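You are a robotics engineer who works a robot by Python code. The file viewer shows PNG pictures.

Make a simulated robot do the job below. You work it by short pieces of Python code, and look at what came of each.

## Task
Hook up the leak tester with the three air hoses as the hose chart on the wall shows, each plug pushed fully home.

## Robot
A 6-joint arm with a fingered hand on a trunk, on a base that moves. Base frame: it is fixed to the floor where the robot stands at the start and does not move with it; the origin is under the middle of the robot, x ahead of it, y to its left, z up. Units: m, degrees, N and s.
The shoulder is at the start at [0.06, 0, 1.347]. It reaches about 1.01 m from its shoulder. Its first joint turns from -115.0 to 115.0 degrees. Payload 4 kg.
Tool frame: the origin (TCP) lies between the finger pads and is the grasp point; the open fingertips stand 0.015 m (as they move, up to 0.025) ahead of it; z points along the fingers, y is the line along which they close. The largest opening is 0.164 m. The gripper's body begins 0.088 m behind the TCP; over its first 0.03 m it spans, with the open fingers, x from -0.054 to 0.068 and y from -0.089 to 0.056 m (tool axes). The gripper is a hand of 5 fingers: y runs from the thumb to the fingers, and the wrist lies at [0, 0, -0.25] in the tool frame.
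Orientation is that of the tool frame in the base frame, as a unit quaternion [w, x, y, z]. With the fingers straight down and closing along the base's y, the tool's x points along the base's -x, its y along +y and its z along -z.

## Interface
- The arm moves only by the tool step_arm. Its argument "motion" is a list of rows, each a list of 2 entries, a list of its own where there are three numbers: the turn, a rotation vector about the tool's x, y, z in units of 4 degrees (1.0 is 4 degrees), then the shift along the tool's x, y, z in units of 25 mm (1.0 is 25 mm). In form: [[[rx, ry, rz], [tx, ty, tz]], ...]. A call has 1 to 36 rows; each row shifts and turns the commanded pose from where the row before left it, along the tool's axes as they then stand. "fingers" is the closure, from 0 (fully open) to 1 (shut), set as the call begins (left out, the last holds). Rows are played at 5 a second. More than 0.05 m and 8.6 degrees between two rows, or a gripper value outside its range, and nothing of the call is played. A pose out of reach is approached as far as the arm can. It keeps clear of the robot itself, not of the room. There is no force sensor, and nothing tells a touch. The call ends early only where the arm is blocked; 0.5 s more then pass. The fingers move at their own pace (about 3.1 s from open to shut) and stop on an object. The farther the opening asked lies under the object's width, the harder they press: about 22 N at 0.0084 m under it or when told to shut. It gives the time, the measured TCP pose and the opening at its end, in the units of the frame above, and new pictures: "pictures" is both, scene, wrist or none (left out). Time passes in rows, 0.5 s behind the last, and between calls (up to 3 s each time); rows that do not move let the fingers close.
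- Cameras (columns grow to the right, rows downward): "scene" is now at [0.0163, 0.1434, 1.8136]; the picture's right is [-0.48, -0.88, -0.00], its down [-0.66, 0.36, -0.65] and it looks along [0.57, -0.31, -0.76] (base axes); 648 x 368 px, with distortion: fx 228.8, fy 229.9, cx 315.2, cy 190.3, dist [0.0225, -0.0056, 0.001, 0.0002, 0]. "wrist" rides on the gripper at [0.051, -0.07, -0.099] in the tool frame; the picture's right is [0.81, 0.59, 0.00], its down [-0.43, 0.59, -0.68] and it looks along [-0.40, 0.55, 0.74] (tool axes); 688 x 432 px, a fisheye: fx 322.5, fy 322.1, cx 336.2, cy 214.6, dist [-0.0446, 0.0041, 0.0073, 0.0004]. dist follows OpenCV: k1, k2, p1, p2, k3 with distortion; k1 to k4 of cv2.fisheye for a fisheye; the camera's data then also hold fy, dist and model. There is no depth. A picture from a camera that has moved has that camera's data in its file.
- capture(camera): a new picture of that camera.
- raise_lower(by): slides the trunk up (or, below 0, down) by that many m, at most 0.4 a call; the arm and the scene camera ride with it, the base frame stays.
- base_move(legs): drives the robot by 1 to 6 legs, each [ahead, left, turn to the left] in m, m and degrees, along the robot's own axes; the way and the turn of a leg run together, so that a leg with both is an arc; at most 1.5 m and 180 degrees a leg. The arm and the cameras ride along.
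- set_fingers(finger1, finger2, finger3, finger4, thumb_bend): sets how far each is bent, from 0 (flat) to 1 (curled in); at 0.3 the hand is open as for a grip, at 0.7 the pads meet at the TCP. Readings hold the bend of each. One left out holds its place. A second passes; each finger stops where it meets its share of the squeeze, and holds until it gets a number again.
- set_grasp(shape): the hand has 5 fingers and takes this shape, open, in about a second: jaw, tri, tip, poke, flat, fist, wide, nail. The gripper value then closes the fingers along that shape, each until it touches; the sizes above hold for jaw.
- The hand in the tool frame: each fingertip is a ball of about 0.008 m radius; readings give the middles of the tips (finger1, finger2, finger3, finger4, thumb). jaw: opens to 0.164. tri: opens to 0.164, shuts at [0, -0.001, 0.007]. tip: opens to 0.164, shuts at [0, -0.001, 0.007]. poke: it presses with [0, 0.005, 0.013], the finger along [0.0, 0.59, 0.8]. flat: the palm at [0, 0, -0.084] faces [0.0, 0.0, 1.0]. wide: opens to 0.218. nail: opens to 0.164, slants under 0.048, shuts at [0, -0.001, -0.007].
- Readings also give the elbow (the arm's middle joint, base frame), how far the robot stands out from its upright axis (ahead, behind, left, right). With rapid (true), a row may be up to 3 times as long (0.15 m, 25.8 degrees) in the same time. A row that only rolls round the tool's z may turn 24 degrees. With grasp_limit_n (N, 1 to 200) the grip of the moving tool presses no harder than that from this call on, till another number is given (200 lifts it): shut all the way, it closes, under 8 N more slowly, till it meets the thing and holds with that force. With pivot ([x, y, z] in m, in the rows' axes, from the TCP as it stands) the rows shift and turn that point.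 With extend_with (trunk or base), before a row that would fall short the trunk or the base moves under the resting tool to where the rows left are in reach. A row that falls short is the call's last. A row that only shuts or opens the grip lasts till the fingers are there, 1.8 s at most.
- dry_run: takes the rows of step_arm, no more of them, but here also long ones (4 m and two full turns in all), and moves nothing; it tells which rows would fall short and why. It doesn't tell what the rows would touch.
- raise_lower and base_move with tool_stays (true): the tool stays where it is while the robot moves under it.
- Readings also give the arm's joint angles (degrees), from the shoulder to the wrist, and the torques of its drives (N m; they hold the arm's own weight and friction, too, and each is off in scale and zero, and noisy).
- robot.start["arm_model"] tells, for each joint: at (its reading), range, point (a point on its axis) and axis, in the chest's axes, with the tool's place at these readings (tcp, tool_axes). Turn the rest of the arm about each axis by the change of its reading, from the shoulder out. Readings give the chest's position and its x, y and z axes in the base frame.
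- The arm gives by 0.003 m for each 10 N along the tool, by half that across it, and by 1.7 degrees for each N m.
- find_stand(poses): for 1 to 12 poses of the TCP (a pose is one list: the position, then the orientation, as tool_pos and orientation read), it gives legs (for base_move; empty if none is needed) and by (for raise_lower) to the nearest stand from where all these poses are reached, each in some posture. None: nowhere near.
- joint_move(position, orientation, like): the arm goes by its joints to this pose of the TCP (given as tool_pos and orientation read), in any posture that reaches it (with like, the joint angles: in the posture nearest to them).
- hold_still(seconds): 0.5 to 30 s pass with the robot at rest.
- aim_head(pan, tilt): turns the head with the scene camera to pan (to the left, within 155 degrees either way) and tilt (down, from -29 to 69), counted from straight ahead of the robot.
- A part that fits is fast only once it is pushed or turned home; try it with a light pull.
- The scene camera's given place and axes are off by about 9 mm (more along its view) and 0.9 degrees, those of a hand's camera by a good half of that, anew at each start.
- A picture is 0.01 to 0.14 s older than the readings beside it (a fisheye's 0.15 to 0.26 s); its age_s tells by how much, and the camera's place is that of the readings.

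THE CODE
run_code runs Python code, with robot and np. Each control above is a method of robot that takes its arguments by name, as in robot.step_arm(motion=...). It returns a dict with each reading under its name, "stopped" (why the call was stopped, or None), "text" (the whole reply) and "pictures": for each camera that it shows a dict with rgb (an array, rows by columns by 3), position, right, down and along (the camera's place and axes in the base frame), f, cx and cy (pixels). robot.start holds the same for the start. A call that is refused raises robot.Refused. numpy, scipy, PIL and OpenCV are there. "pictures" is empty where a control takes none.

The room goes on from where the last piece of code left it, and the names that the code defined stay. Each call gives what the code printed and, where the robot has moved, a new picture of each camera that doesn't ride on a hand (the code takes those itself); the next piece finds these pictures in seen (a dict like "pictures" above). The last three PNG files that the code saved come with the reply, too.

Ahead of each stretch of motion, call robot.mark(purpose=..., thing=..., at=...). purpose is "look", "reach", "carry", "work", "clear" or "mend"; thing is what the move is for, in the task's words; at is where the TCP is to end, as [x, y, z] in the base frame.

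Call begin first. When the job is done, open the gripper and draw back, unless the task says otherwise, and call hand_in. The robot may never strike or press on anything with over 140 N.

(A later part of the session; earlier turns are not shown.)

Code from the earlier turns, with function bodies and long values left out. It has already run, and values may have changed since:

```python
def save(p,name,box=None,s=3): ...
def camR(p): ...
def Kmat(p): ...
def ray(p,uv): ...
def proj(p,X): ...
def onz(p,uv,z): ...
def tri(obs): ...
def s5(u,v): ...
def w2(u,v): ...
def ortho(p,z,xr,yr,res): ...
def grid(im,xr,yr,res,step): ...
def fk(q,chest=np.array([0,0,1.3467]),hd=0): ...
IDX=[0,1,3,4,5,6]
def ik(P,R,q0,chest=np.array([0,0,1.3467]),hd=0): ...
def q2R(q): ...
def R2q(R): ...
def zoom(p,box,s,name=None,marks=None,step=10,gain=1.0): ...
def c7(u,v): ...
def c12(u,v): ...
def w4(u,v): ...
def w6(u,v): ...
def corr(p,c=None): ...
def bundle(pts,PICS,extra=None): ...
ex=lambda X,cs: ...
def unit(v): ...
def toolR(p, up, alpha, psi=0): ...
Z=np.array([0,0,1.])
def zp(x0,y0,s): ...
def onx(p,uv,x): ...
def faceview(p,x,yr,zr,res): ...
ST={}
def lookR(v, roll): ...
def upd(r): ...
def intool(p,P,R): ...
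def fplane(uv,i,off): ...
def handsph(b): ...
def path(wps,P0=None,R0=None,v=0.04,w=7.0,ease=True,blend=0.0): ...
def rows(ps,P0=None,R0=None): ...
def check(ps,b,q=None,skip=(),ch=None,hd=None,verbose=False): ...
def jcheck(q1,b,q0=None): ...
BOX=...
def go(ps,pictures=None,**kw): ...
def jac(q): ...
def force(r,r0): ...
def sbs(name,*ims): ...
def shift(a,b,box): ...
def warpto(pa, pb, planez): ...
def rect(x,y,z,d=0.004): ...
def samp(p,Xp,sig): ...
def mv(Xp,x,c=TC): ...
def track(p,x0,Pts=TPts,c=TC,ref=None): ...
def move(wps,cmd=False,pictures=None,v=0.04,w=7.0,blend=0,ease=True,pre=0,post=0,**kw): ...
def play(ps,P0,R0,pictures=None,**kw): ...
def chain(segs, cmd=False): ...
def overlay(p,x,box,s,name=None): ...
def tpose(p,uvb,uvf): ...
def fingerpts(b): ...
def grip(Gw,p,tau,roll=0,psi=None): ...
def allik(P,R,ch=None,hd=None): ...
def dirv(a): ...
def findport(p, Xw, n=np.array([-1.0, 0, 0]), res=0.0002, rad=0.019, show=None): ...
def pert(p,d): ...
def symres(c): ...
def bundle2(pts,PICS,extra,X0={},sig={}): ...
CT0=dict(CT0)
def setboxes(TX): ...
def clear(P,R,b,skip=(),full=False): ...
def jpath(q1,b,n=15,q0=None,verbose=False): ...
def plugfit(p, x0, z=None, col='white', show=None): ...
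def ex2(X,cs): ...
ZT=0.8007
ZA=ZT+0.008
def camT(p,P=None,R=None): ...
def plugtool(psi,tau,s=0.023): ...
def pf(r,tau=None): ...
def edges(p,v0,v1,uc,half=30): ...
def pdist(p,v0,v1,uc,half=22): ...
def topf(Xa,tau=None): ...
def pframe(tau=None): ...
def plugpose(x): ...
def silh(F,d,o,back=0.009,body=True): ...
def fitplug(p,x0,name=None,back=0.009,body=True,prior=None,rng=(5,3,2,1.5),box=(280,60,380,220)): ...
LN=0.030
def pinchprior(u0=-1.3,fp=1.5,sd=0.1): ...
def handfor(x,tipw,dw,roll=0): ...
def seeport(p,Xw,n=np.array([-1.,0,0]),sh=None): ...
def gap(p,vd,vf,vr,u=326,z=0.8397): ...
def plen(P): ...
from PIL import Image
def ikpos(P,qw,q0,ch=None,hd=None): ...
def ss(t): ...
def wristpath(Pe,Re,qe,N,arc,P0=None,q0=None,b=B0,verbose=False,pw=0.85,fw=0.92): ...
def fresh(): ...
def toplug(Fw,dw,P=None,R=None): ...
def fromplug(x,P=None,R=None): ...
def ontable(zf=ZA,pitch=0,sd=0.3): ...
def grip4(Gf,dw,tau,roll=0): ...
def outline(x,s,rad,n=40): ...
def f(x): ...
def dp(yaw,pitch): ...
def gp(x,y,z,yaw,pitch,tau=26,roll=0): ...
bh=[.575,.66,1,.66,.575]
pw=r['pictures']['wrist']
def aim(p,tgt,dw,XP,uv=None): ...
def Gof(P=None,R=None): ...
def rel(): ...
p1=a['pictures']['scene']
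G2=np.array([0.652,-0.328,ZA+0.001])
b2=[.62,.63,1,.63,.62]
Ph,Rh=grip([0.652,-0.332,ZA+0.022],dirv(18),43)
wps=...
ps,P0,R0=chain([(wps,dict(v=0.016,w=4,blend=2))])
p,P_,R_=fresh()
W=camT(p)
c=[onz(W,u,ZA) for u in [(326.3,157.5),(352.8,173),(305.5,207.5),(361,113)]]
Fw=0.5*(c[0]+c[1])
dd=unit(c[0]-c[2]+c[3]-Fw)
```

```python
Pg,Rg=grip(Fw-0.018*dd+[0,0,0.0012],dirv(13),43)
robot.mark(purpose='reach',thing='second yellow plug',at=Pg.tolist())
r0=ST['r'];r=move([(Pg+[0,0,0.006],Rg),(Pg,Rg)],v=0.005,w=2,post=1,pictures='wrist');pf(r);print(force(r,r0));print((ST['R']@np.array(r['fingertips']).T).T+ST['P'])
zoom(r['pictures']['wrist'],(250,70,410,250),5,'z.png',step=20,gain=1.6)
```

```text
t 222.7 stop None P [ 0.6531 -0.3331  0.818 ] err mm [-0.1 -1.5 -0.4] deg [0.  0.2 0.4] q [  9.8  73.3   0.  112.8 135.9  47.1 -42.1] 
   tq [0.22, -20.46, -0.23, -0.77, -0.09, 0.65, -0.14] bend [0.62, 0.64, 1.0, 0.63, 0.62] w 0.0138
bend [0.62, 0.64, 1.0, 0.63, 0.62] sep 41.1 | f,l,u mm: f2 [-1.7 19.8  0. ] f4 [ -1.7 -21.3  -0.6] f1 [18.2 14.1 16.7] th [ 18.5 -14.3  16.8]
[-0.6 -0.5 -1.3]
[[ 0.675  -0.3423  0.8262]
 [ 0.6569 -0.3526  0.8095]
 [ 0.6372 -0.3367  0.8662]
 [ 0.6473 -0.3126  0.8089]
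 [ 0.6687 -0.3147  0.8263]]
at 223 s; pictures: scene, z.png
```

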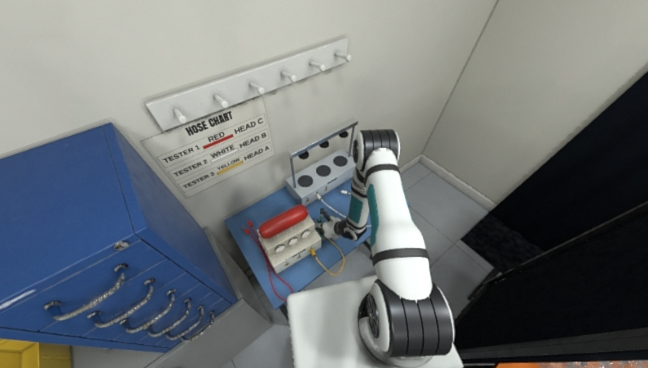

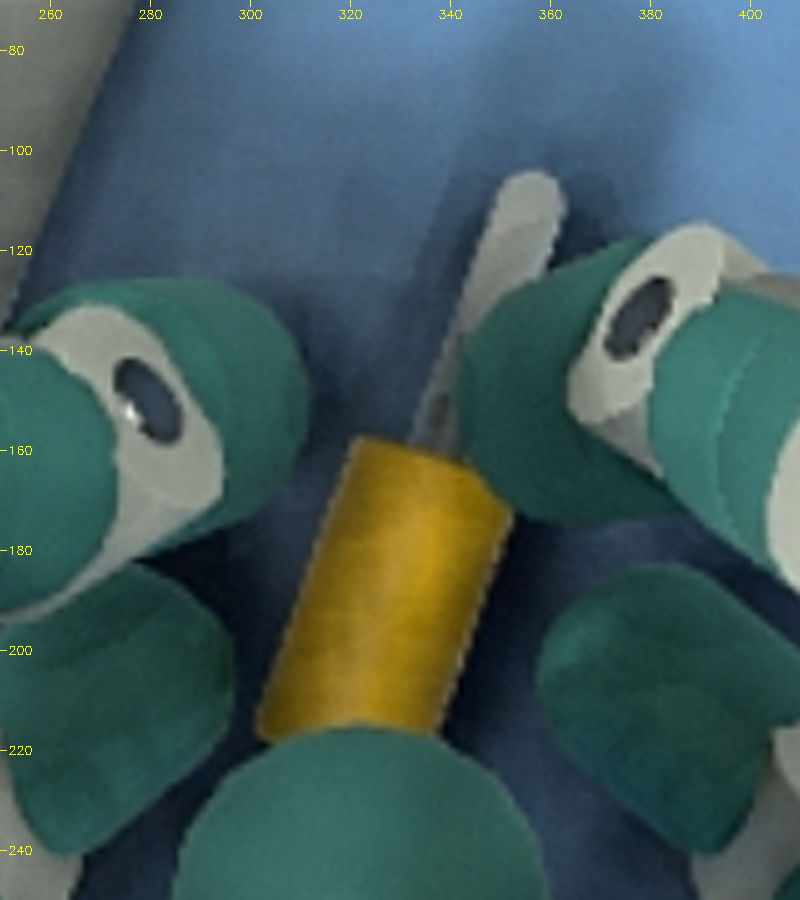

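```python
r=upd(robot.set_fingers(finger2=.684,finger4=.684));pf(r)
p,P_,R_=fresh();i1=zoom(p,(260,70,400,250),4,None,step=20,gain=1.6)
P0,R0=ST['P'].copy(),ST['R'].copy()
Pe,Re=grip([0.690,-0.356,0.838],dirv(8),43,3)
robot.mark(purpose='carry',thing='second yellow plug to head A',at=Pe.tolist())
ps,P0,R0=chain([([(P0+[0,-0.001,0.004],R0)],dict(v=0.0015,ease=False)),([(P0+[0.006,-0.012,0.016],R0),(Pe,Re)],dict(v=0.008,w=2.5,ease=False,blend=1))]);check(ps,[.62,.66,1,.66,.62],skip=('table',))
r=play(ps,P0,R0,pictures='wrist');pf(r)
i2=zoom(r['pictures']['wrist'],(260,70,400,250),4,None,step=20,gain=1.6)
Image.fromarray(np.hstack([i1,i2])).save('z.png')
```

```text
bend [0.62, 0.66, 1.0, 0.65, 0.62] sep 33.4 | f,l,u mm: f2 [-2.8 16.4 -1.1] f4 [ -1.1 -17.   -0.2] f1 [18.2 14.1 16.7] th [ 18.5 -14.3  16.8]
n 10 ikerr 0.0 dq 2 qend [  9.  69.   0. 110. 134.  43. -31.] clear (0.0091, 'tlow', 'th', 0)
t 226.2 stop None P [ 0.6899 -0.3567  0.8464] err mm [ 0.7 -0.1 -0. ] deg [ 0.3 -0.1 -0.4] q [  9.1  69.1   0.  111.  134.7  43.3 -31.3] 
   tq [0.15, -22.42, -0.26, -1.73, 0.0, 0.95, -0.16] bend [0.62, 0.66, 1.0, 0.66, 0.62] w 0.0137
bend [0.62, 0.66, 1.0, 0.66, 0.62] sep 30.8 | f,l,u mm: f2 [-1.  16.3  0.3] f4 [ -0.8 -14.4  -1.7] f1 [18.2 14.1 16.7] th [ 18.5 -14.3  16.8]
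at 226 s; pictures: scene, z.png
```

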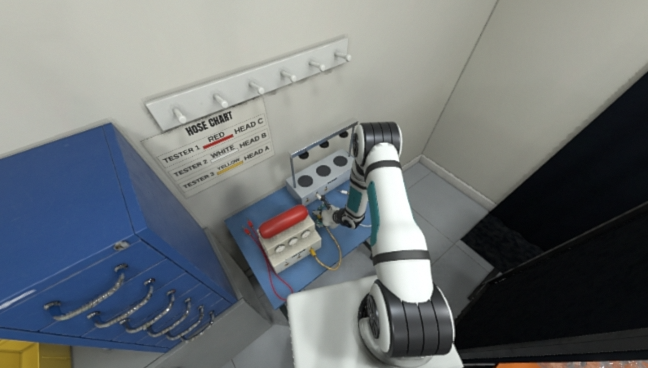

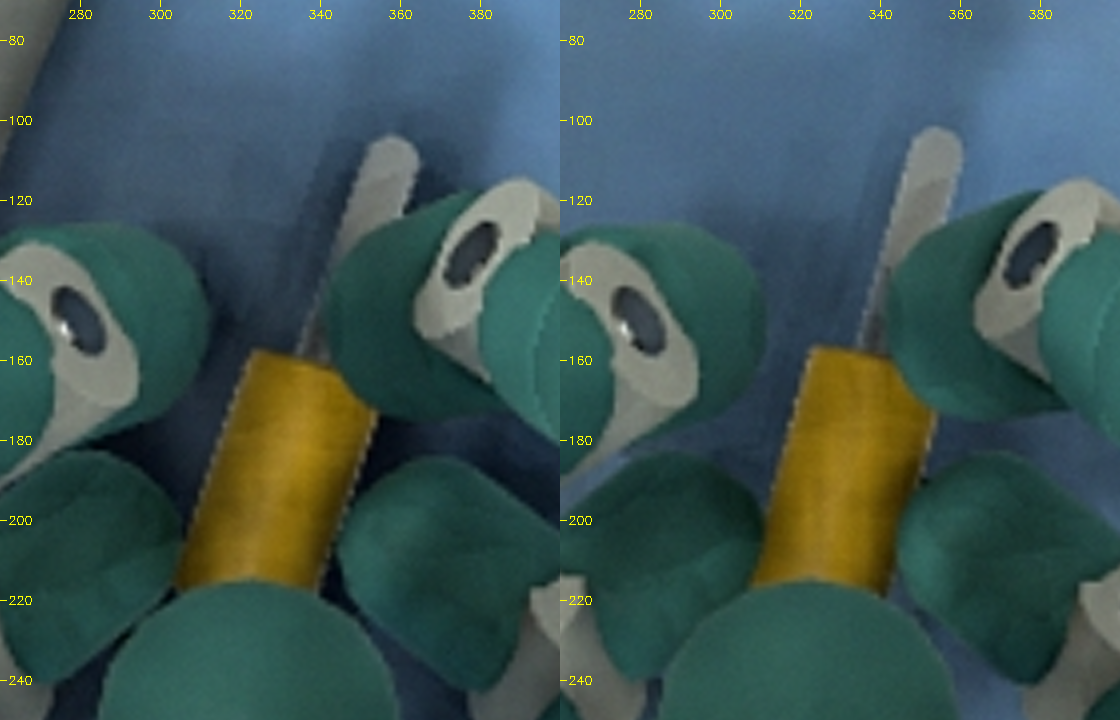

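```python
r=upd(robot.set_fingers(finger1=.575,finger2=.684,finger4=.684,thumb_bend=.575));pf(r)
p,P_,R_=fresh()
zoom(p,(260,70,400,250),5,'z0.png',step=20,gain=1.6)
x,_=fitplug(p,[19,5,-1,13,0],'z.png',prior=pinchprior(),back=0.009,box=(280,70,400,235));XP=x
```

```text
bend [0.58, 0.64, 1.0, 0.67, 0.57] sep 29.6 | f,l,u mm: f2 [ 1.1 16.  -2.4] f4 [  0.9 -13.4   0.9] f1 [23.2 20.  20.8] th [ 24.2 -20.6  21.7]
plug f,l,u,yaw,pitch [22.2  4.2 -1.4  8.6 -0. ] sd [0.  0.1 0.1 0.2 0.2] tip [51.8  8.7 -1.4] rms 0.9
at 228 s; pictures: scene, z0.png, z.png
```

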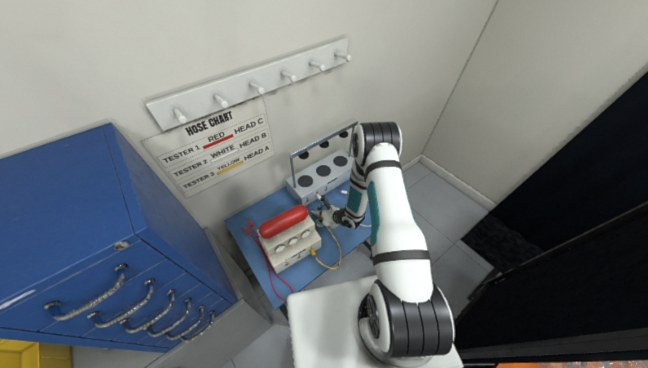

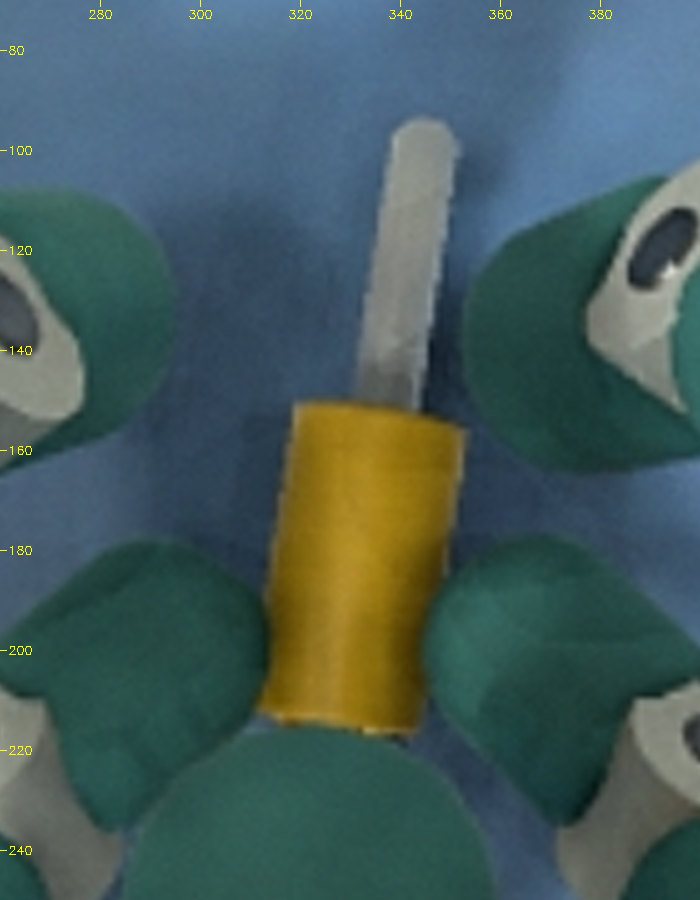

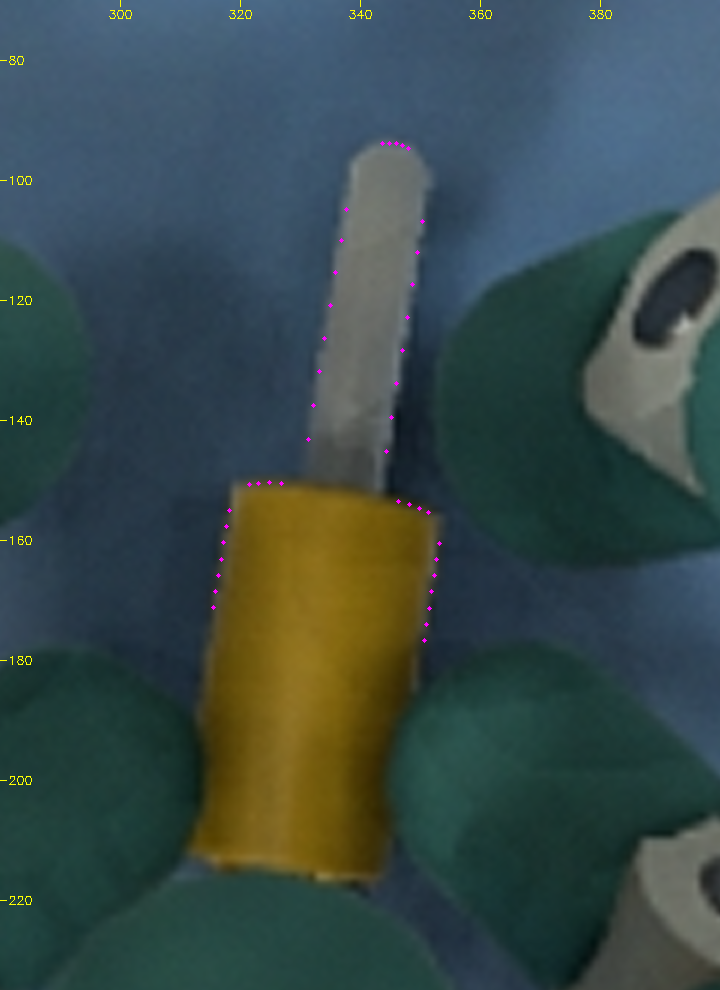

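```python
BOX['wB']=([0.765,-0.433,0.83],[0.803,-0.4165,0.848])
dT=dirv(0);lT=np.cross(Z,dT);ROLL=0;tgt=np.array([0.8025,-0.3645,0.8397])
Pa,Ra=handfor(XP,tgt-0.010*dT,dT,ROLL)
ps,P0,R0=chain([([(Pa,Ra)],dict(v=0.009,w=2.5))]);check(ps,bh);print(clear(*handfor(XP,tgt+0.012*dT,dT,ROLL),bh,full=True))
robot.mark(purpose='carry',thing='second yellow plug to head A',at=Pa.tolist())
r=play(ps+[ps[-1]],P0,R0,pictures='wrist');pf(r)
p,P_,R_=fresh();print(P_-ST['P']);ST['P']=0.5*(ST['P']+P_)
x,_=fitplug(p,XP,'z.png',prior=pinchprior(),back=0.009,box=(280,40,400,235));XP=x
Xz=aim(p,tgt,dT,XP)
```

```text
n 7 ikerr 0.0 dq 1 qend [  5.  70.   0. 104. 136.  39. -30.] clear (0.0258, 'tlow', 'f4', 0)
{'tlow': (0.0263, 'f4'), 'hbase': (0.0045, 'f1'), 'wB': (0.0167, 'f2')}
t 229.3 stop None P [ 0.739  -0.3622  0.8512] err mm [-0.   1.6  1.7] deg [-0.2 -0.1 -0.1] q [  5.2  69.3   0.  105.2 137.2  39.1 -30.9] 
   tq [0.25, -24.04, -0.38, -2.76, 0.16, 1.07, -0.22] bend [0.57, 0.64, 1.0, 0.67, 0.57] w 0.0253
bend [0.57, 0.64, 1.0, 0.67, 0.57] sep 27.7 | f,l,u mm: f2 [ 1.2 15.5 -2.9] f4 [  1.4 -12.    0.7] f1 [23.2 20.  20.8] th [ 24.2 -20.6  21.7]
[-0.001  -0.0003 -0.    ]
plug f,l,u,yaw,pitch [21.6  4.9 -1.5  8.9 -0.5] sd [0.  0.1 0.1 0.2 0.3] tip [51.2  9.6 -1.8] rms 1.1
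port [ 0.8025 -0.364   0.8449] r 9.77 uv [351.   72.4]
port by height [ 0.805  -0.3639  0.8397] tip [ 0.7915 -0.3641  0.8411] | port-tip along,right,up mm [13.5 -0.2 -1.4] | plug yaw,pitch off 0.4 -0.3
at 229 s; pictures: scene, z.png, p.png
```

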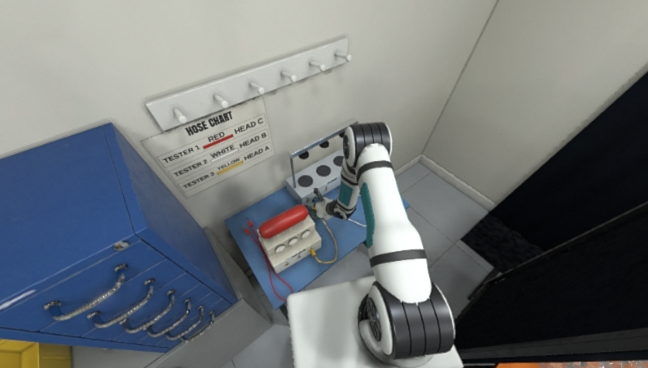

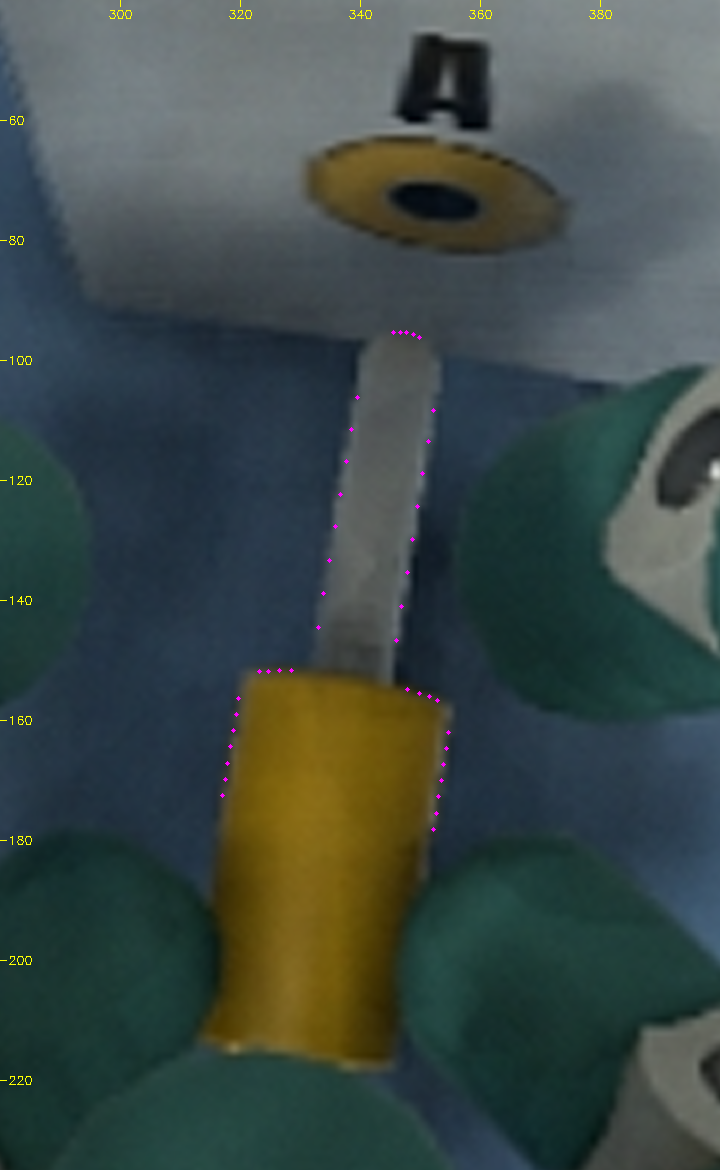

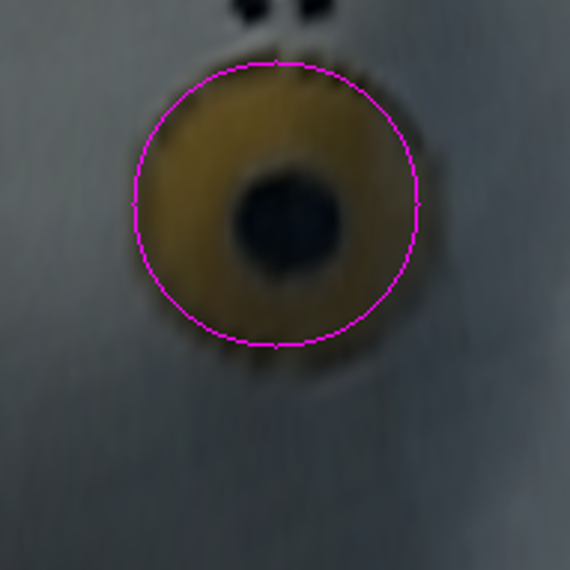

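```python
Xz=aim(p,tgt,dT,XP,uv=(352.2,73.6));tgt=np.array([Xz[0],Xz[1],0.8397])
robot.mark(purpose='work',thing='second yellow plug into head A',at=(ST['P']+0.024*dT).tolist())
r=move([(ST['Pc']+0.0108*dT-0.0002*lT-0.0005*Z,ST['Rc'])],cmd=True,v=0.003,post=1,pictures='wrist')
p,P_,R_=fresh();print(P_-ST['P']);ST['P']=0.5*(ST['P']+P_)
x,_=fitplug(p,XP,'z.png',prior=pinchprior(),back=0.009,box=(300,60,400,180))
F,d=fromplug(XP);print((tgt-F-d*LN)*1000)
```

```text
port by height [ 0.8044 -0.3646  0.8397] tip [ 0.7915 -0.3641  0.8411] | port-tip along,right,up mm [13.   0.4 -1.4] | plug yaw,pitch off 0.4 -0.3
t 230.7 stop None P [ 0.7506 -0.3635  0.8481] err mm [ 0.8  0.5 -0.9] deg [-0.3 -0.2 -0. ] q [  4.4  69.9   0.  103.3 136.9  38.1 -29.5] 
   tq [-0.02, -24.38, -0.3, -3.42, 0.12, 0.93, -0.12] bend [0.57, 0.64, 1.0, 0.67, 0.57] w 0.0253
[-0.0018  0.001   0.0005]
plug f,l,u,yaw,pitch [21.6  5.  -1.5  8.6 -0.4] sd [0.  0.1 0.1 0.2 0.2] tip [51.2  9.5 -1.7] rms 1.2
[1.7278 0.169  1.3129]
at 231 s; pictures: scene, z.png
```

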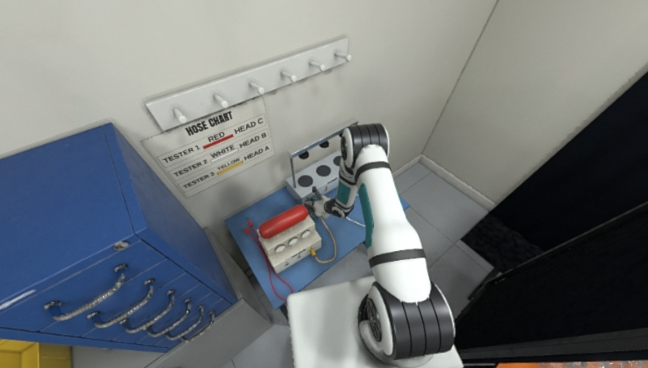

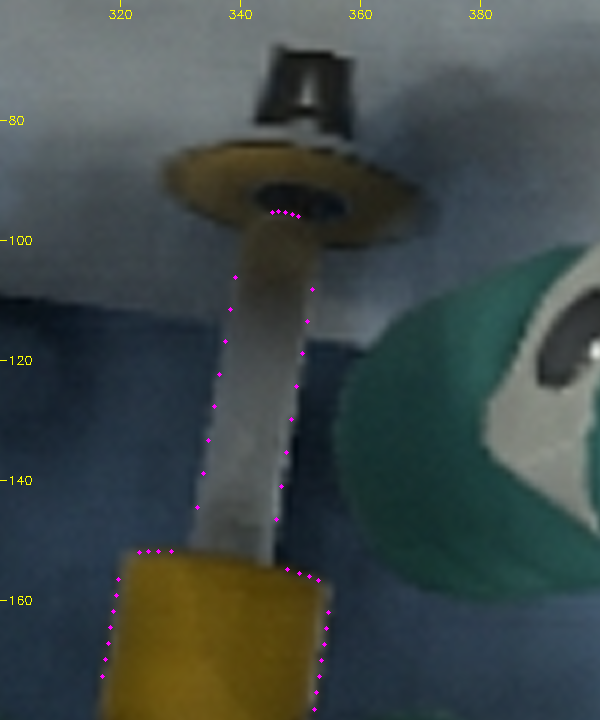

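```python
P0,R0=ST['Pc'],ST['Rc'];r0=ST['r'];c=-0.0008*lT+0.001*Z
ps,P0,R0=chain([([(P0+c,R0)],dict(v=0.0013,ease=False)),([(P0+c+0.0002*dT,R0)],dict(v=0.001,ease=False)),([(P0+c+0.012*dT,R0)],dict(v=0.0015,ease=False))],cmd=True)
r=play(ps,P0,R0,pictures='wrist');pf(r);print(force(r,r0),rel())
p,P_,R_=fresh();zoom(p,(280,70,400,235),6,'z.png',step=10,gain=1.7)
```

```text
t 232.9 stop None P [ 0.7601 -0.3639  0.8509] err mm [-1.7  0.9  0.9] deg [-0.2 -0.1 -0.1] q [  3.9  70.1   0.  101.7 136.3  36.9 -28. ] 
   tq [-0.47, -24.87, -0.32, -4.15, 0.19, 1.16, -0.19] bend [0.57, 0.64, 1.0, 0.67, 0.57] w 0.0253
bend [0.57, 0.64, 1.0, 0.67, 0.57] sep 27.7 | f,l,u mm: f2 [ 1.2 15.5 -2.9] f4 [  1.4 -12.    0.7] f1 [23.2 20.  20.8] th [ 24.2 -20.6  21.7]
[ 1.8  0.1 -0.5] [-43.4   0.8   2.8]
at 233 s; pictures: scene, z.png
```

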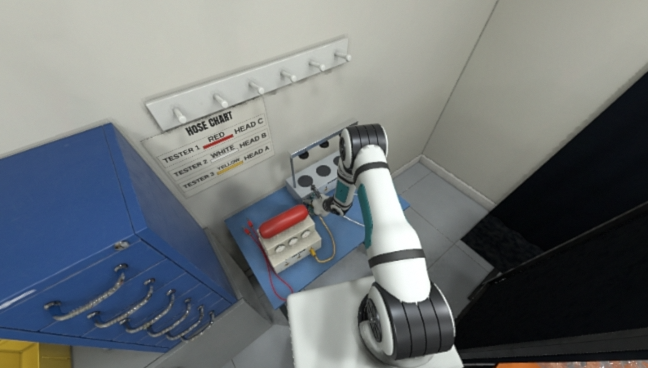

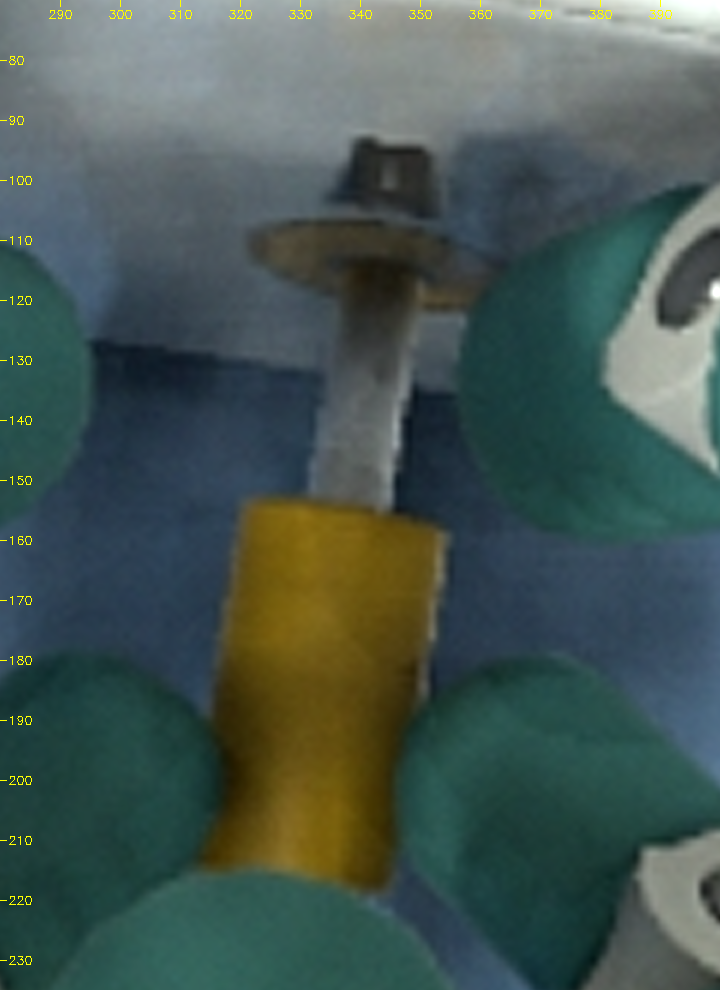

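```python
r=upd(robot.set_fingers(finger1=.635,finger2=.635,finger4=.635,thumb_bend=.635))
Gn=Gof();print(rel())
Gw=np.array([Gn[0]-0.0158,tgt[1]+0.0002,tgt[2]+0.0022])
Pb,Rb=grip(Gw,dirv(1.5),45)
robot.mark(purpose='work',thing='second yellow plug: fingertips behind its shoulder',at=Pb.tolist())
r=move([(Pb,Rb)],v=0.005,w=2.5,post=1,pictures='wrist',grasp_limit_n=200);pf(r);print(rel())
zoom(r['pictures']['wrist'],(260,50,400,235),5.5,'z.png',step=10,gain=1.5)
```

```text
[-41.3   1.    2.3]
t 235.5 stop None P [ 0.7454 -0.364   0.8494] err mm [-0.7  0.4 -0.9] deg [-0.1  0.2  0.4] q [  3.2  70.    0.  105.8 147.5  41.4 -33. ] 
   tq [0.73, -23.07, -0.25, -3.01, 0.1, 1.04, -0.21] bend [0.63, 0.63, 1.0, 0.63, 0.63] w 0.0112
bend [0.63, 0.63, 1.0, 0.63, 0.63] sep 42.4 | f,l,u mm: f2 [-2.  20.8 -1. ] f4 [ -0.4 -21.6  -1.6] f1 [18.  12.3 14.9] th [ 16.8 -12.4  15.9]
[-57.9   0.6   1.3]
at 236 s; pictures: scene, z.png
```

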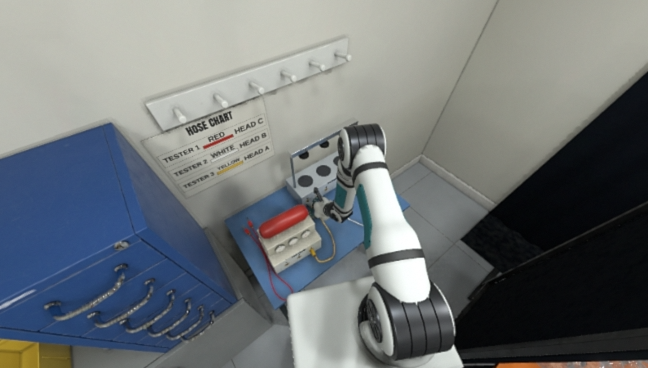

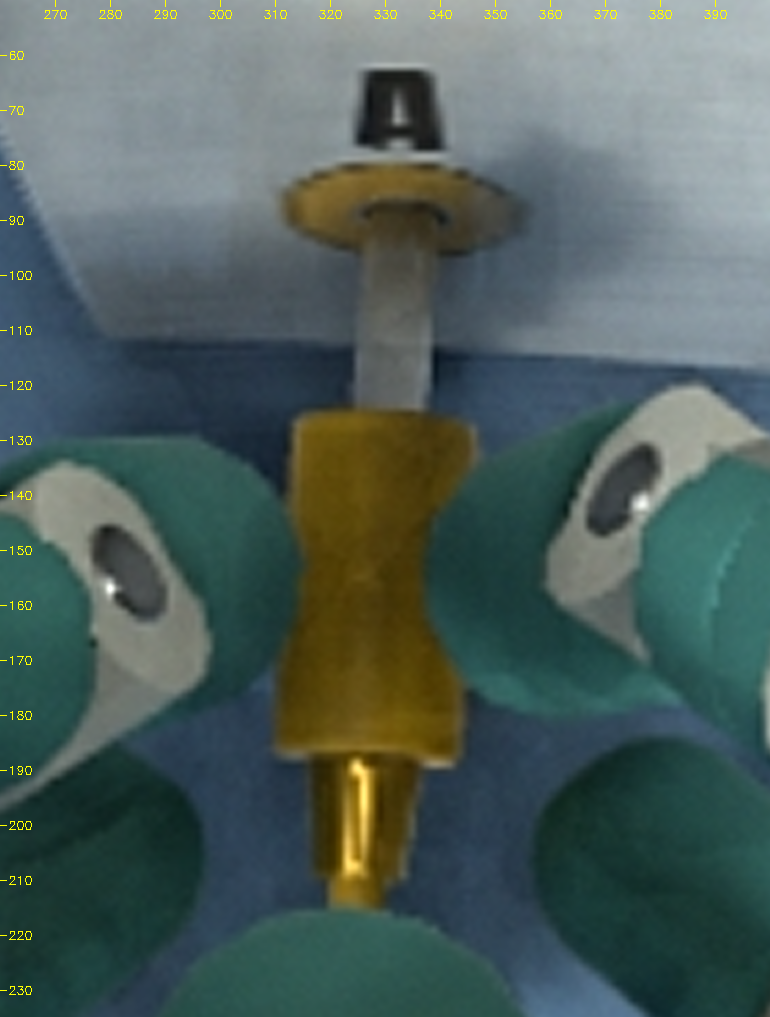

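```python
robot.mark(purpose='work',thing='second yellow plug: push home in head A',at=(ST['P']+0.024*dT).tolist())
r=upd(robot.set_fingers(finger2=.70,finger4=.70));pf(r);r0=r
r=move([(ST['Pc']+0.029*dT+0.0015*Z,ST['Rc'])],cmd=True,v=0.003,post=1,pictures='wrist');pf(r);print(force(r,r0),rel())
p,P_,R_=fresh();zoom(p,(260,80,400,235),6,'z.png',step=10,gain=1.8)
```

```text
bend [0.63, 0.68, 1.0, 0.69, 0.63] sep 17.3 | f,l,u mm: f2 [1.8 8.5 1. ] f4 [ 2.8 -8.7  1.1] f1 [18.  12.3 14.9] th [ 16.2 -13.   16.3]
t 239.8 stop None P [ 0.7751 -0.3655  0.8521] err mm [-0.  -1.1  0.3] deg [-0.2 -0.   0.4] q [  1.4  70.5   0.  101.9 147.4  38.5 -30.4] 
   tq [-0.2, -22.94, -0.5, -2.33, 0.04, 0.64, -0.22] bend [0.63, 0.72, 1.0, 0.71, 0.63] w 0.0114
bend [0.63, 0.72, 1.0, 0.71, 0.63] sep 12.5 | f,l,u mm: f2 [5.8 5.5 8.7] f4 [ 7.  -6.9  7.3] f1 [18.  12.3 14.9] th [ 17.4 -13.1  15.6]
[ 0.1  0.4 -2.7] [-28.1  -0.9   4. ]
at 240 s; pictures: scene, z.png
```

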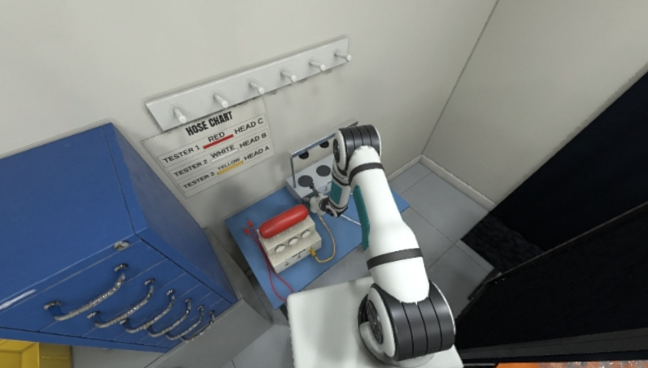

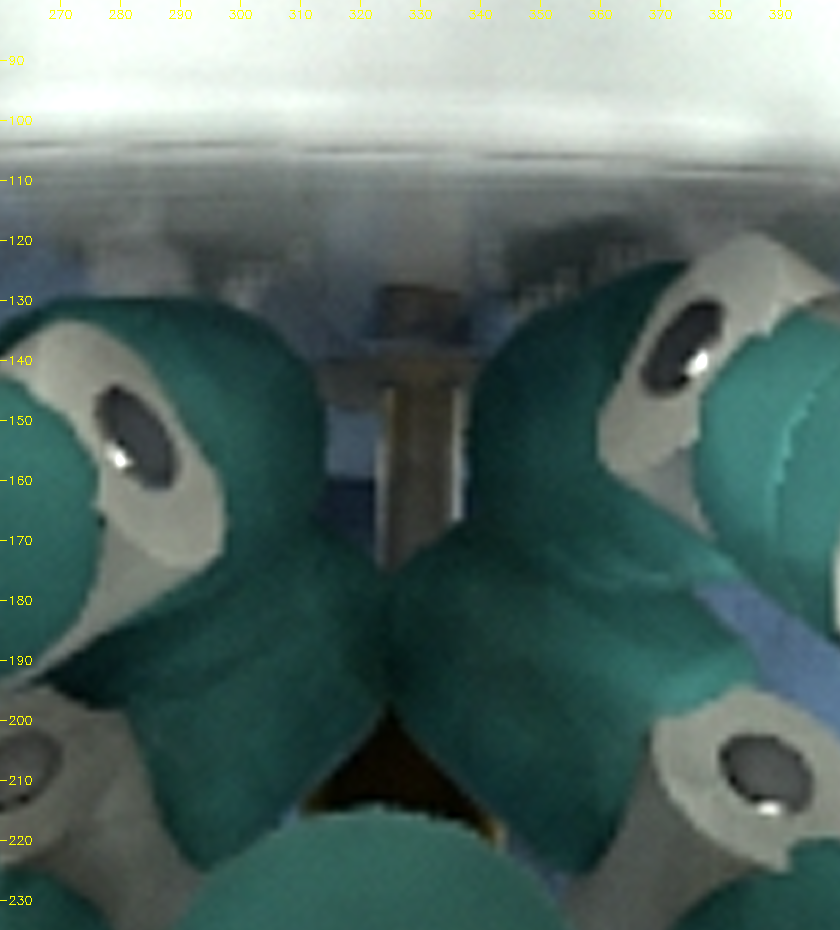

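```python
Gw=np.array([tgt[0]-0.0590,tgt[1]+0.0006,tgt[2]-0.0008])
Pb,Rb=grip(Gw,dirv(1.5),44)
robot.mark(purpose='mend',thing='second yellow plug: fingertips behind its shoulder',at=Pb.tolist())
r=upd(robot.set_fingers(finger2=.635,finger4=.635))
r=move([(Pb+[0.004,0,0.003],Rb),(Pb,Rb)],v=0.006,w=2.5,post=1,pictures='wrist');pf(r);print(rel())
p,P_,R_=fresh();print(P_-ST['P'])
zoom(p,(260,50,400,235),5.5,'z.png',step=10,gain=1.5)
def width(p,v,u0=295,u1=360):
    im=np.asarray(p['rgb']).astype(float);y=(im[v-1:v+2,u0:u1,0]-im[v-1:v+2,u0:u1,2]).mean(0);g=np.gradient(y);a=np.argmax(g);b=np.argmin(g)
    f=lambda k,s:(np.arange(k-2,k+3)@np.maximum(s*g[k-2:k+3],0))/np.maximum(s*g[k-2:k+3],0).sum()
    return round(u0+f(a,1),1),round(u0+f(b,-1),1),round(f(b,-1)-f(a,1),1)
print([width(p,v) for v in(126,180)])
C=corr(CT0);print(topf(C['position']))
for u in(0,-3,-6):
    o=outline([35,0,u,0,0],-0.026,0.008);print(u,np.ptp(o[:,0]).round(1))
```

```text
t 243.2 stop None P [ 0.7453 -0.366   0.8482] err mm [ 0.9 -2.   0.9] deg [ 0.4  0.1 -0.2] q [  3.2  70.    0.  105.5 147.2  40.3 -31.9] 
   tq [0.42, -23.55, -0.3, -2.8, 0.07, 0.98, -0.2] bend [0.63, 0.63, 1.0, 0.63, 0.63] w 0.0113
bend [0.63, 0.63, 1.0, 0.63, 0.63] sep 41.9 | f,l,u mm: f2 [-1.3 21.1 -0.9] f4 [ -1.  -20.8  -1.1] f1 [18.  12.3 14.9] th [ 17.4 -13.1  15.6]
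[-58.1  -1.3   0.1]
[-0.0013  0.0016 -0.0008]
[(np.float64(309.3), np.float64(343.1), np.float64(33.8)), (np.float64(306.2), np.float64(340.9), np.float64(34.7))]
[ -4.1   3.1 142.7]
0 36.0
-3 35.2
-6 34.5
at 243 s; pictures: scene, z.png
```

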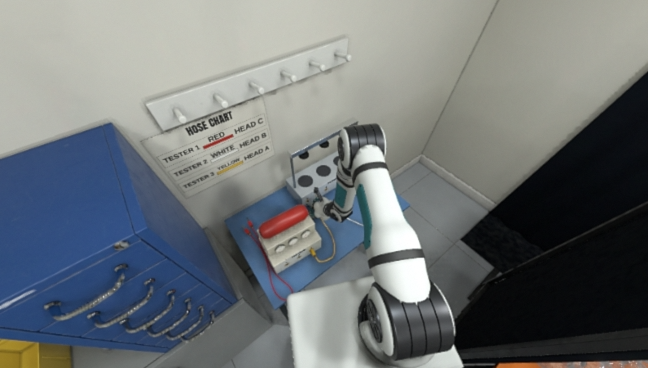

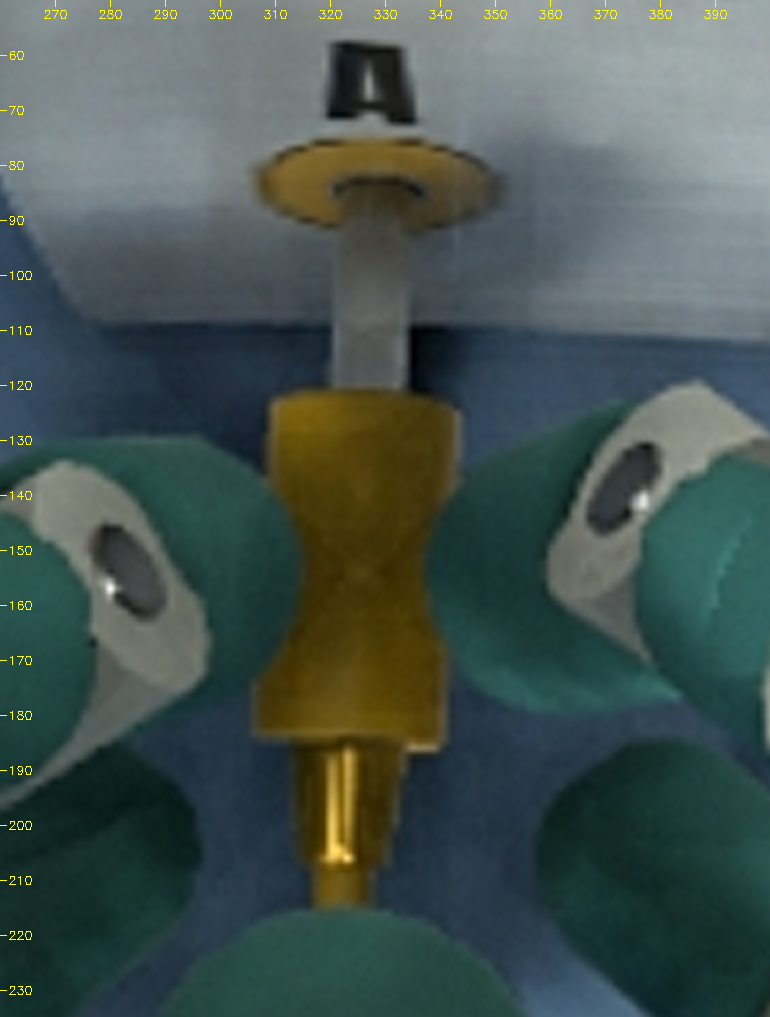

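```python
print([tuple(map(float,width(pw,v))) for v in(160,164,168,172)])
xin=[20.8,0.6,0.5,-2.5,5.3]
for s in(-0.002,-0.004,-0.007):
    o=outline(xin,s,0.008);print(s,o[:,1].mean().round(1),np.ptp(o[:,0]).round(1))
print([tuple(map(float,width(p,v))) for v in(124,126,128,176,178,180,182)])
for u in(0,-3,-6):
    o=outline([36.5,0,u,0,0],-0.002,0.008);o2=outline([36.5,0,u,0,0],-0.026,0.008);print(u,o[:,1].mean().round(1),np.ptp(o[:,0]).round(1),o2[:,1].mean().round(1),np.ptp(o2[:,0]).round(1))
```

```text
[(310.9, 345.1, 34.2), (310.9, 345.8, 34.8), (311.1, 345.8, 34.8), (311.2, 345.9, 34.7)]
-0.002 161.4 35.8
-0.004 165.8 35.9
-0.007 172.5 35.9
[(309.9, 342.1, 32.3), (309.3, 343.1, 33.8), (309.2, 343.2, 34.0), (306.3, 340.9, 34.6), (306.3, 340.9, 34.6), (306.2, 340.9, 34.7), (306.2, 340.8, 34.6)]
0 127.8 35.1 179.8 35.9
-3 129.5 34.5 180.5 35.2
-6 131.1 33.8 181.1 34.5
at 243 s; pictures: none, as the robot has not moved
```

```python
r=move([(ST['Pc']+0.0009*lT-0.0013*Z+0.0005*dT,ST['Rc'])],cmd=True,v=0.001,ease=False);print(rel())
r=upd(robot.set_fingers(finger2=.692,finger4=.692));pf(r);r0=r;print(rel())
p,P_,R_=fresh();zoom(p,(260,60,400,235),5.5,'z.png',step=10,gain=1.6)
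```

```text
t 243.9 stop None P [ 0.7454 -0.3648  0.8458] err mm [ 0.5 -1.7 -0.2] deg [ 0.4  0.1 -0.2] q [  3.   70.2   0.  105.4 147.4  40.3 -32. ] 
   tq [0.02, -23.24, -0.34, -3.09, 0.11, 1.02, -0.21] bend [0.63, 0.63, 1.0, 0.63, 0.63] w 0.0113
[-58.   -0.1  -2.3]
bend [0.63, 0.68, 1.0, 0.68, 0.63] sep 21.1 | f,l,u mm: f2 [ 1.7 11.2  0.2] f4 [ 1.7 -9.8  1.7] f1 [18.  12.3 14.9] th [ 16.6 -13.7  16.3]
[-58.1  -0.1  -2.3]
at 245 s; pictures: scene, z.png
```

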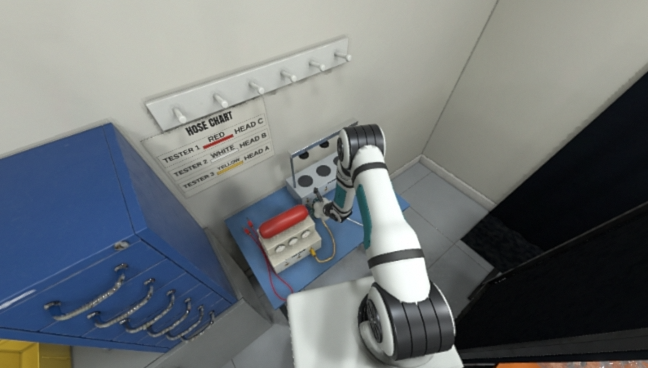

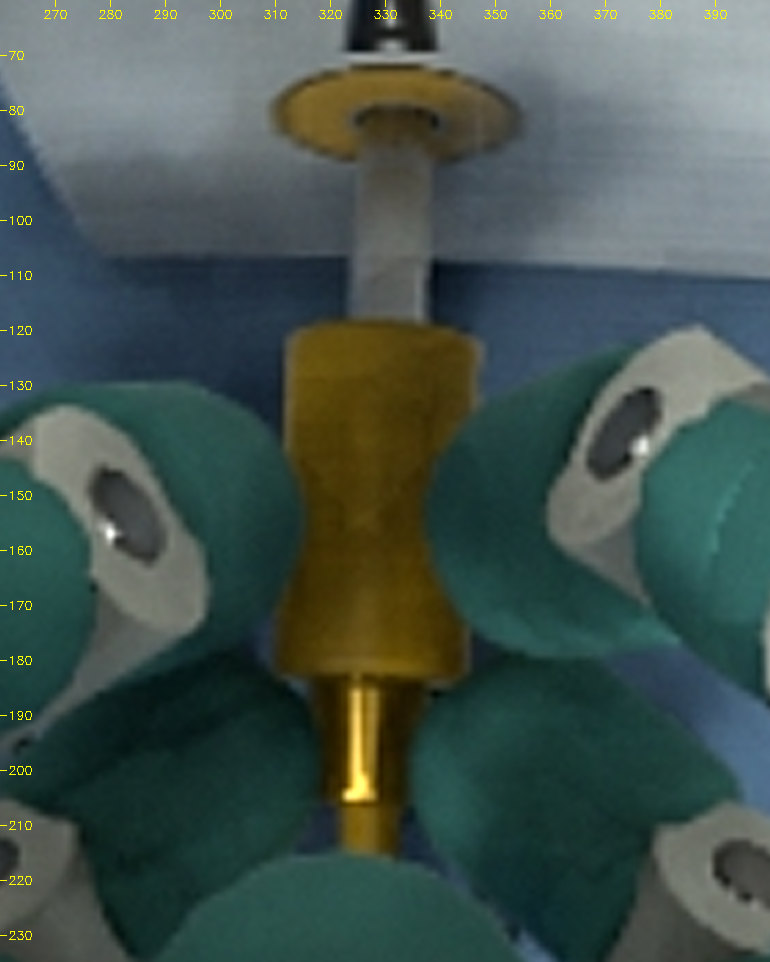

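```python
robot.mark(purpose='work',thing='second yellow plug: push home in head A',at=(ST['P']+0.024*dT).tolist())
r=move([(ST['Pc']+0.028*dT+0.0012*Z,ST['Rc'])],cmd=True,v=0.003,post=1,pictures='wrist');pf(r);print(force(r,r0),rel())
p,P_,R_=fresh();zoom(p,(260,80,400,235),6,'z.png',step=10,gain=1.8)
```

```text
t 247.8 stop None P [ 0.7684 -0.3645  0.8458] err mm [-4.5 -1.4 -1.4] deg [ 0.2  0.6 -0.3] q [  1.4  70.7   0.  101.7 147.4  37.  -29.7] 
   tq [-2.51, -29.27, -0.36, -9.01, 0.06, 2.97, -0.21] bend [0.63, 0.68, 1.0, 0.68, 0.63] w 0.0113
bend [0.63, 0.68, 1.0, 0.68, 0.63] sep 20.6 | f,l,u mm: f2 [ 1.5  9.3 -0.9] f4 [  2.  -11.1   1.6] f1 [18.  12.3 14.9] th [ 16.6 -13.7  16.3]
[11.6  0.7 -0. ] [-35.1   0.1  -2.3]
at 248 s; pictures: scene, z.png
```

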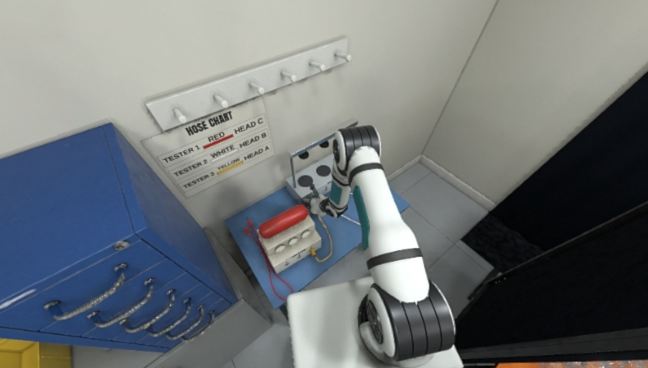

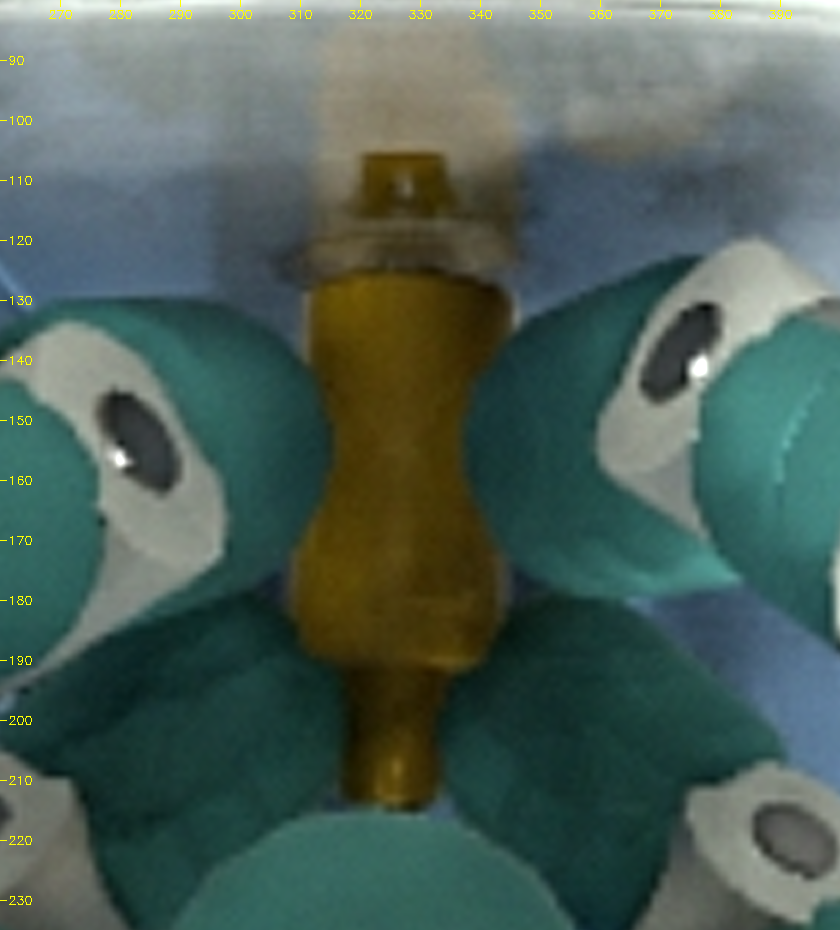

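```python
r=move([(ST['Pc']+0.006*dT+0.0008*Z,ST['Rc'])],cmd=True,v=0.002,ease=False,post=1,pictures='wrist');pf(r);print(force(r,r0),rel())
p,P_,R_=fresh();zoom(p,(260,80,400,235),6,'z.png',step=10,gain=1.8)
```

```text
t 248.8 stop None P [ 0.7714 -0.3648  0.8463] err mm [-7.5 -1.7 -1.7] deg [ 0.3  0.8 -0.3] q [  1.1  70.6   0.  101.4 147.3  36.4 -29.3] 
   tq [-4.53, -32.08, -0.43, -12.1, 0.12, 3.85, -0.19] bend [0.63, 0.68, 1.0, 0.68, 0.63] w 0.0113
bend [0.63, 0.68, 1.0, 0.68, 0.63] sep 20.7 | f,l,u mm: f2 [ 2.   9.7 -1.3] f4 [  1.3 -10.9   0.2] f1 [18.  12.3 14.9] th [ 16.6 -13.7  16.3]
[18.8  1.6 -1.6] [-32.1  -0.2  -1.8]
at 249 s; pictures: scene, z.png
```

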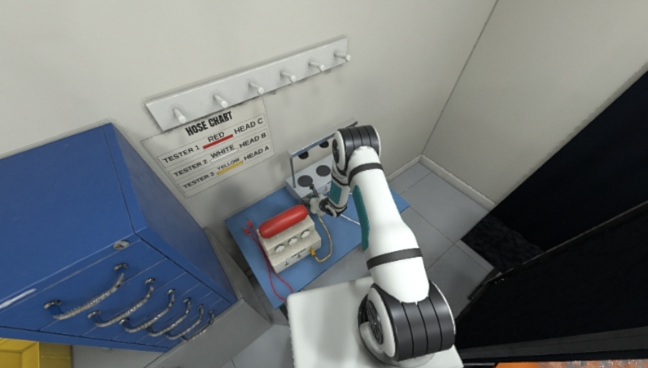

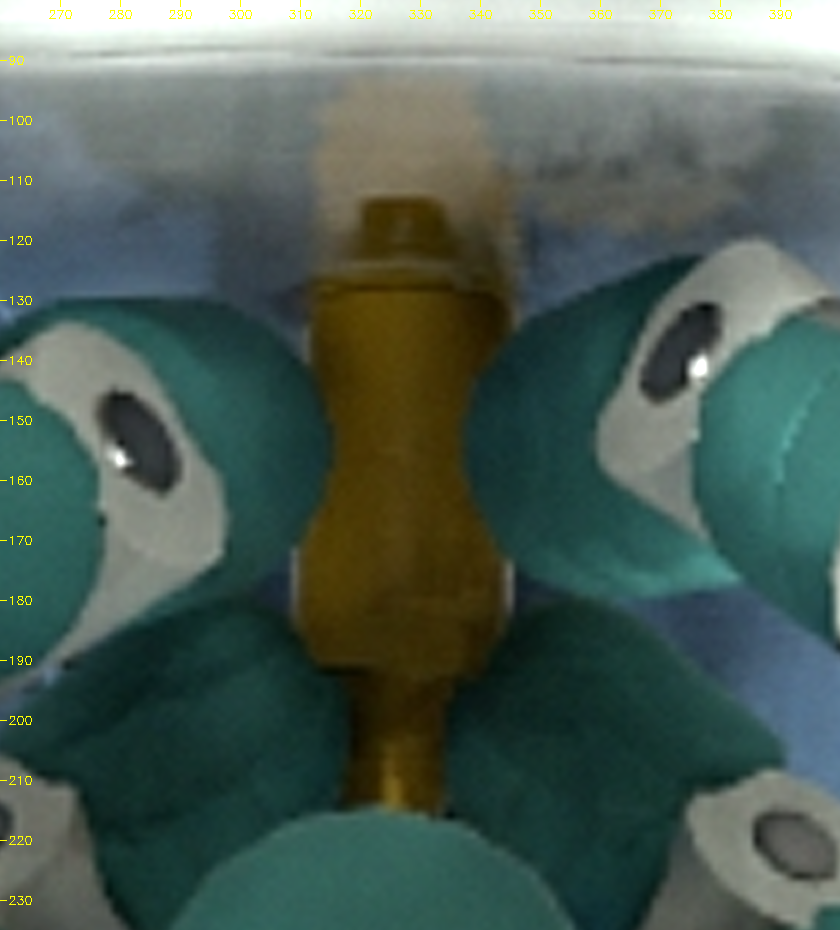

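```python
robot.mark(purpose='work',thing='yellow plug in head A: light pull',at=(ST['P']-0.010*dT).tolist())
r=move([(ST['Pc']-0.018*dT-0.0008*Z,ST['Rc'])],cmd=True,v=0.004,post=1,pictures='both');pf(r);print(force(r,r0),rel())
p,P_,R_=fresh();zoom(p,(260,70,400,235),6,'z.png',step=10,gain=1.8)
p1=r['pictures']['scene'];zoom(p1,(205,170,385,320),6.5,'s.png',step=10)
```

```text
t 250.7 stop None P [ 0.7623 -0.3643  0.8475] err mm [ 1.4 -1.2  0.3] deg [ 0.1 -0.1 -0.2] q [  1.9  70.5   0.  103.1 147.8  38.6 -30.9] 
   tq [0.01, -23.52, -0.34, -2.4, -0.07, 0.98, -0.22] bend [0.63, 0.68, 1.0, 0.68, 0.63] w 0.0113
bend [0.63, 0.68, 1.0, 0.68, 0.63] sep 21.8 | f,l,u mm: f2 [ 1.3 10.2 -0.1] f4 [  1.6 -11.6   1.5] f1 [18.  12.3 14.9] th [ 16.6 -13.7  16.3]
[-1.6  0.9  1.3] [-41.1   0.3  -0.6]
at 251 s; pictures: scene, z.png, s.png
```

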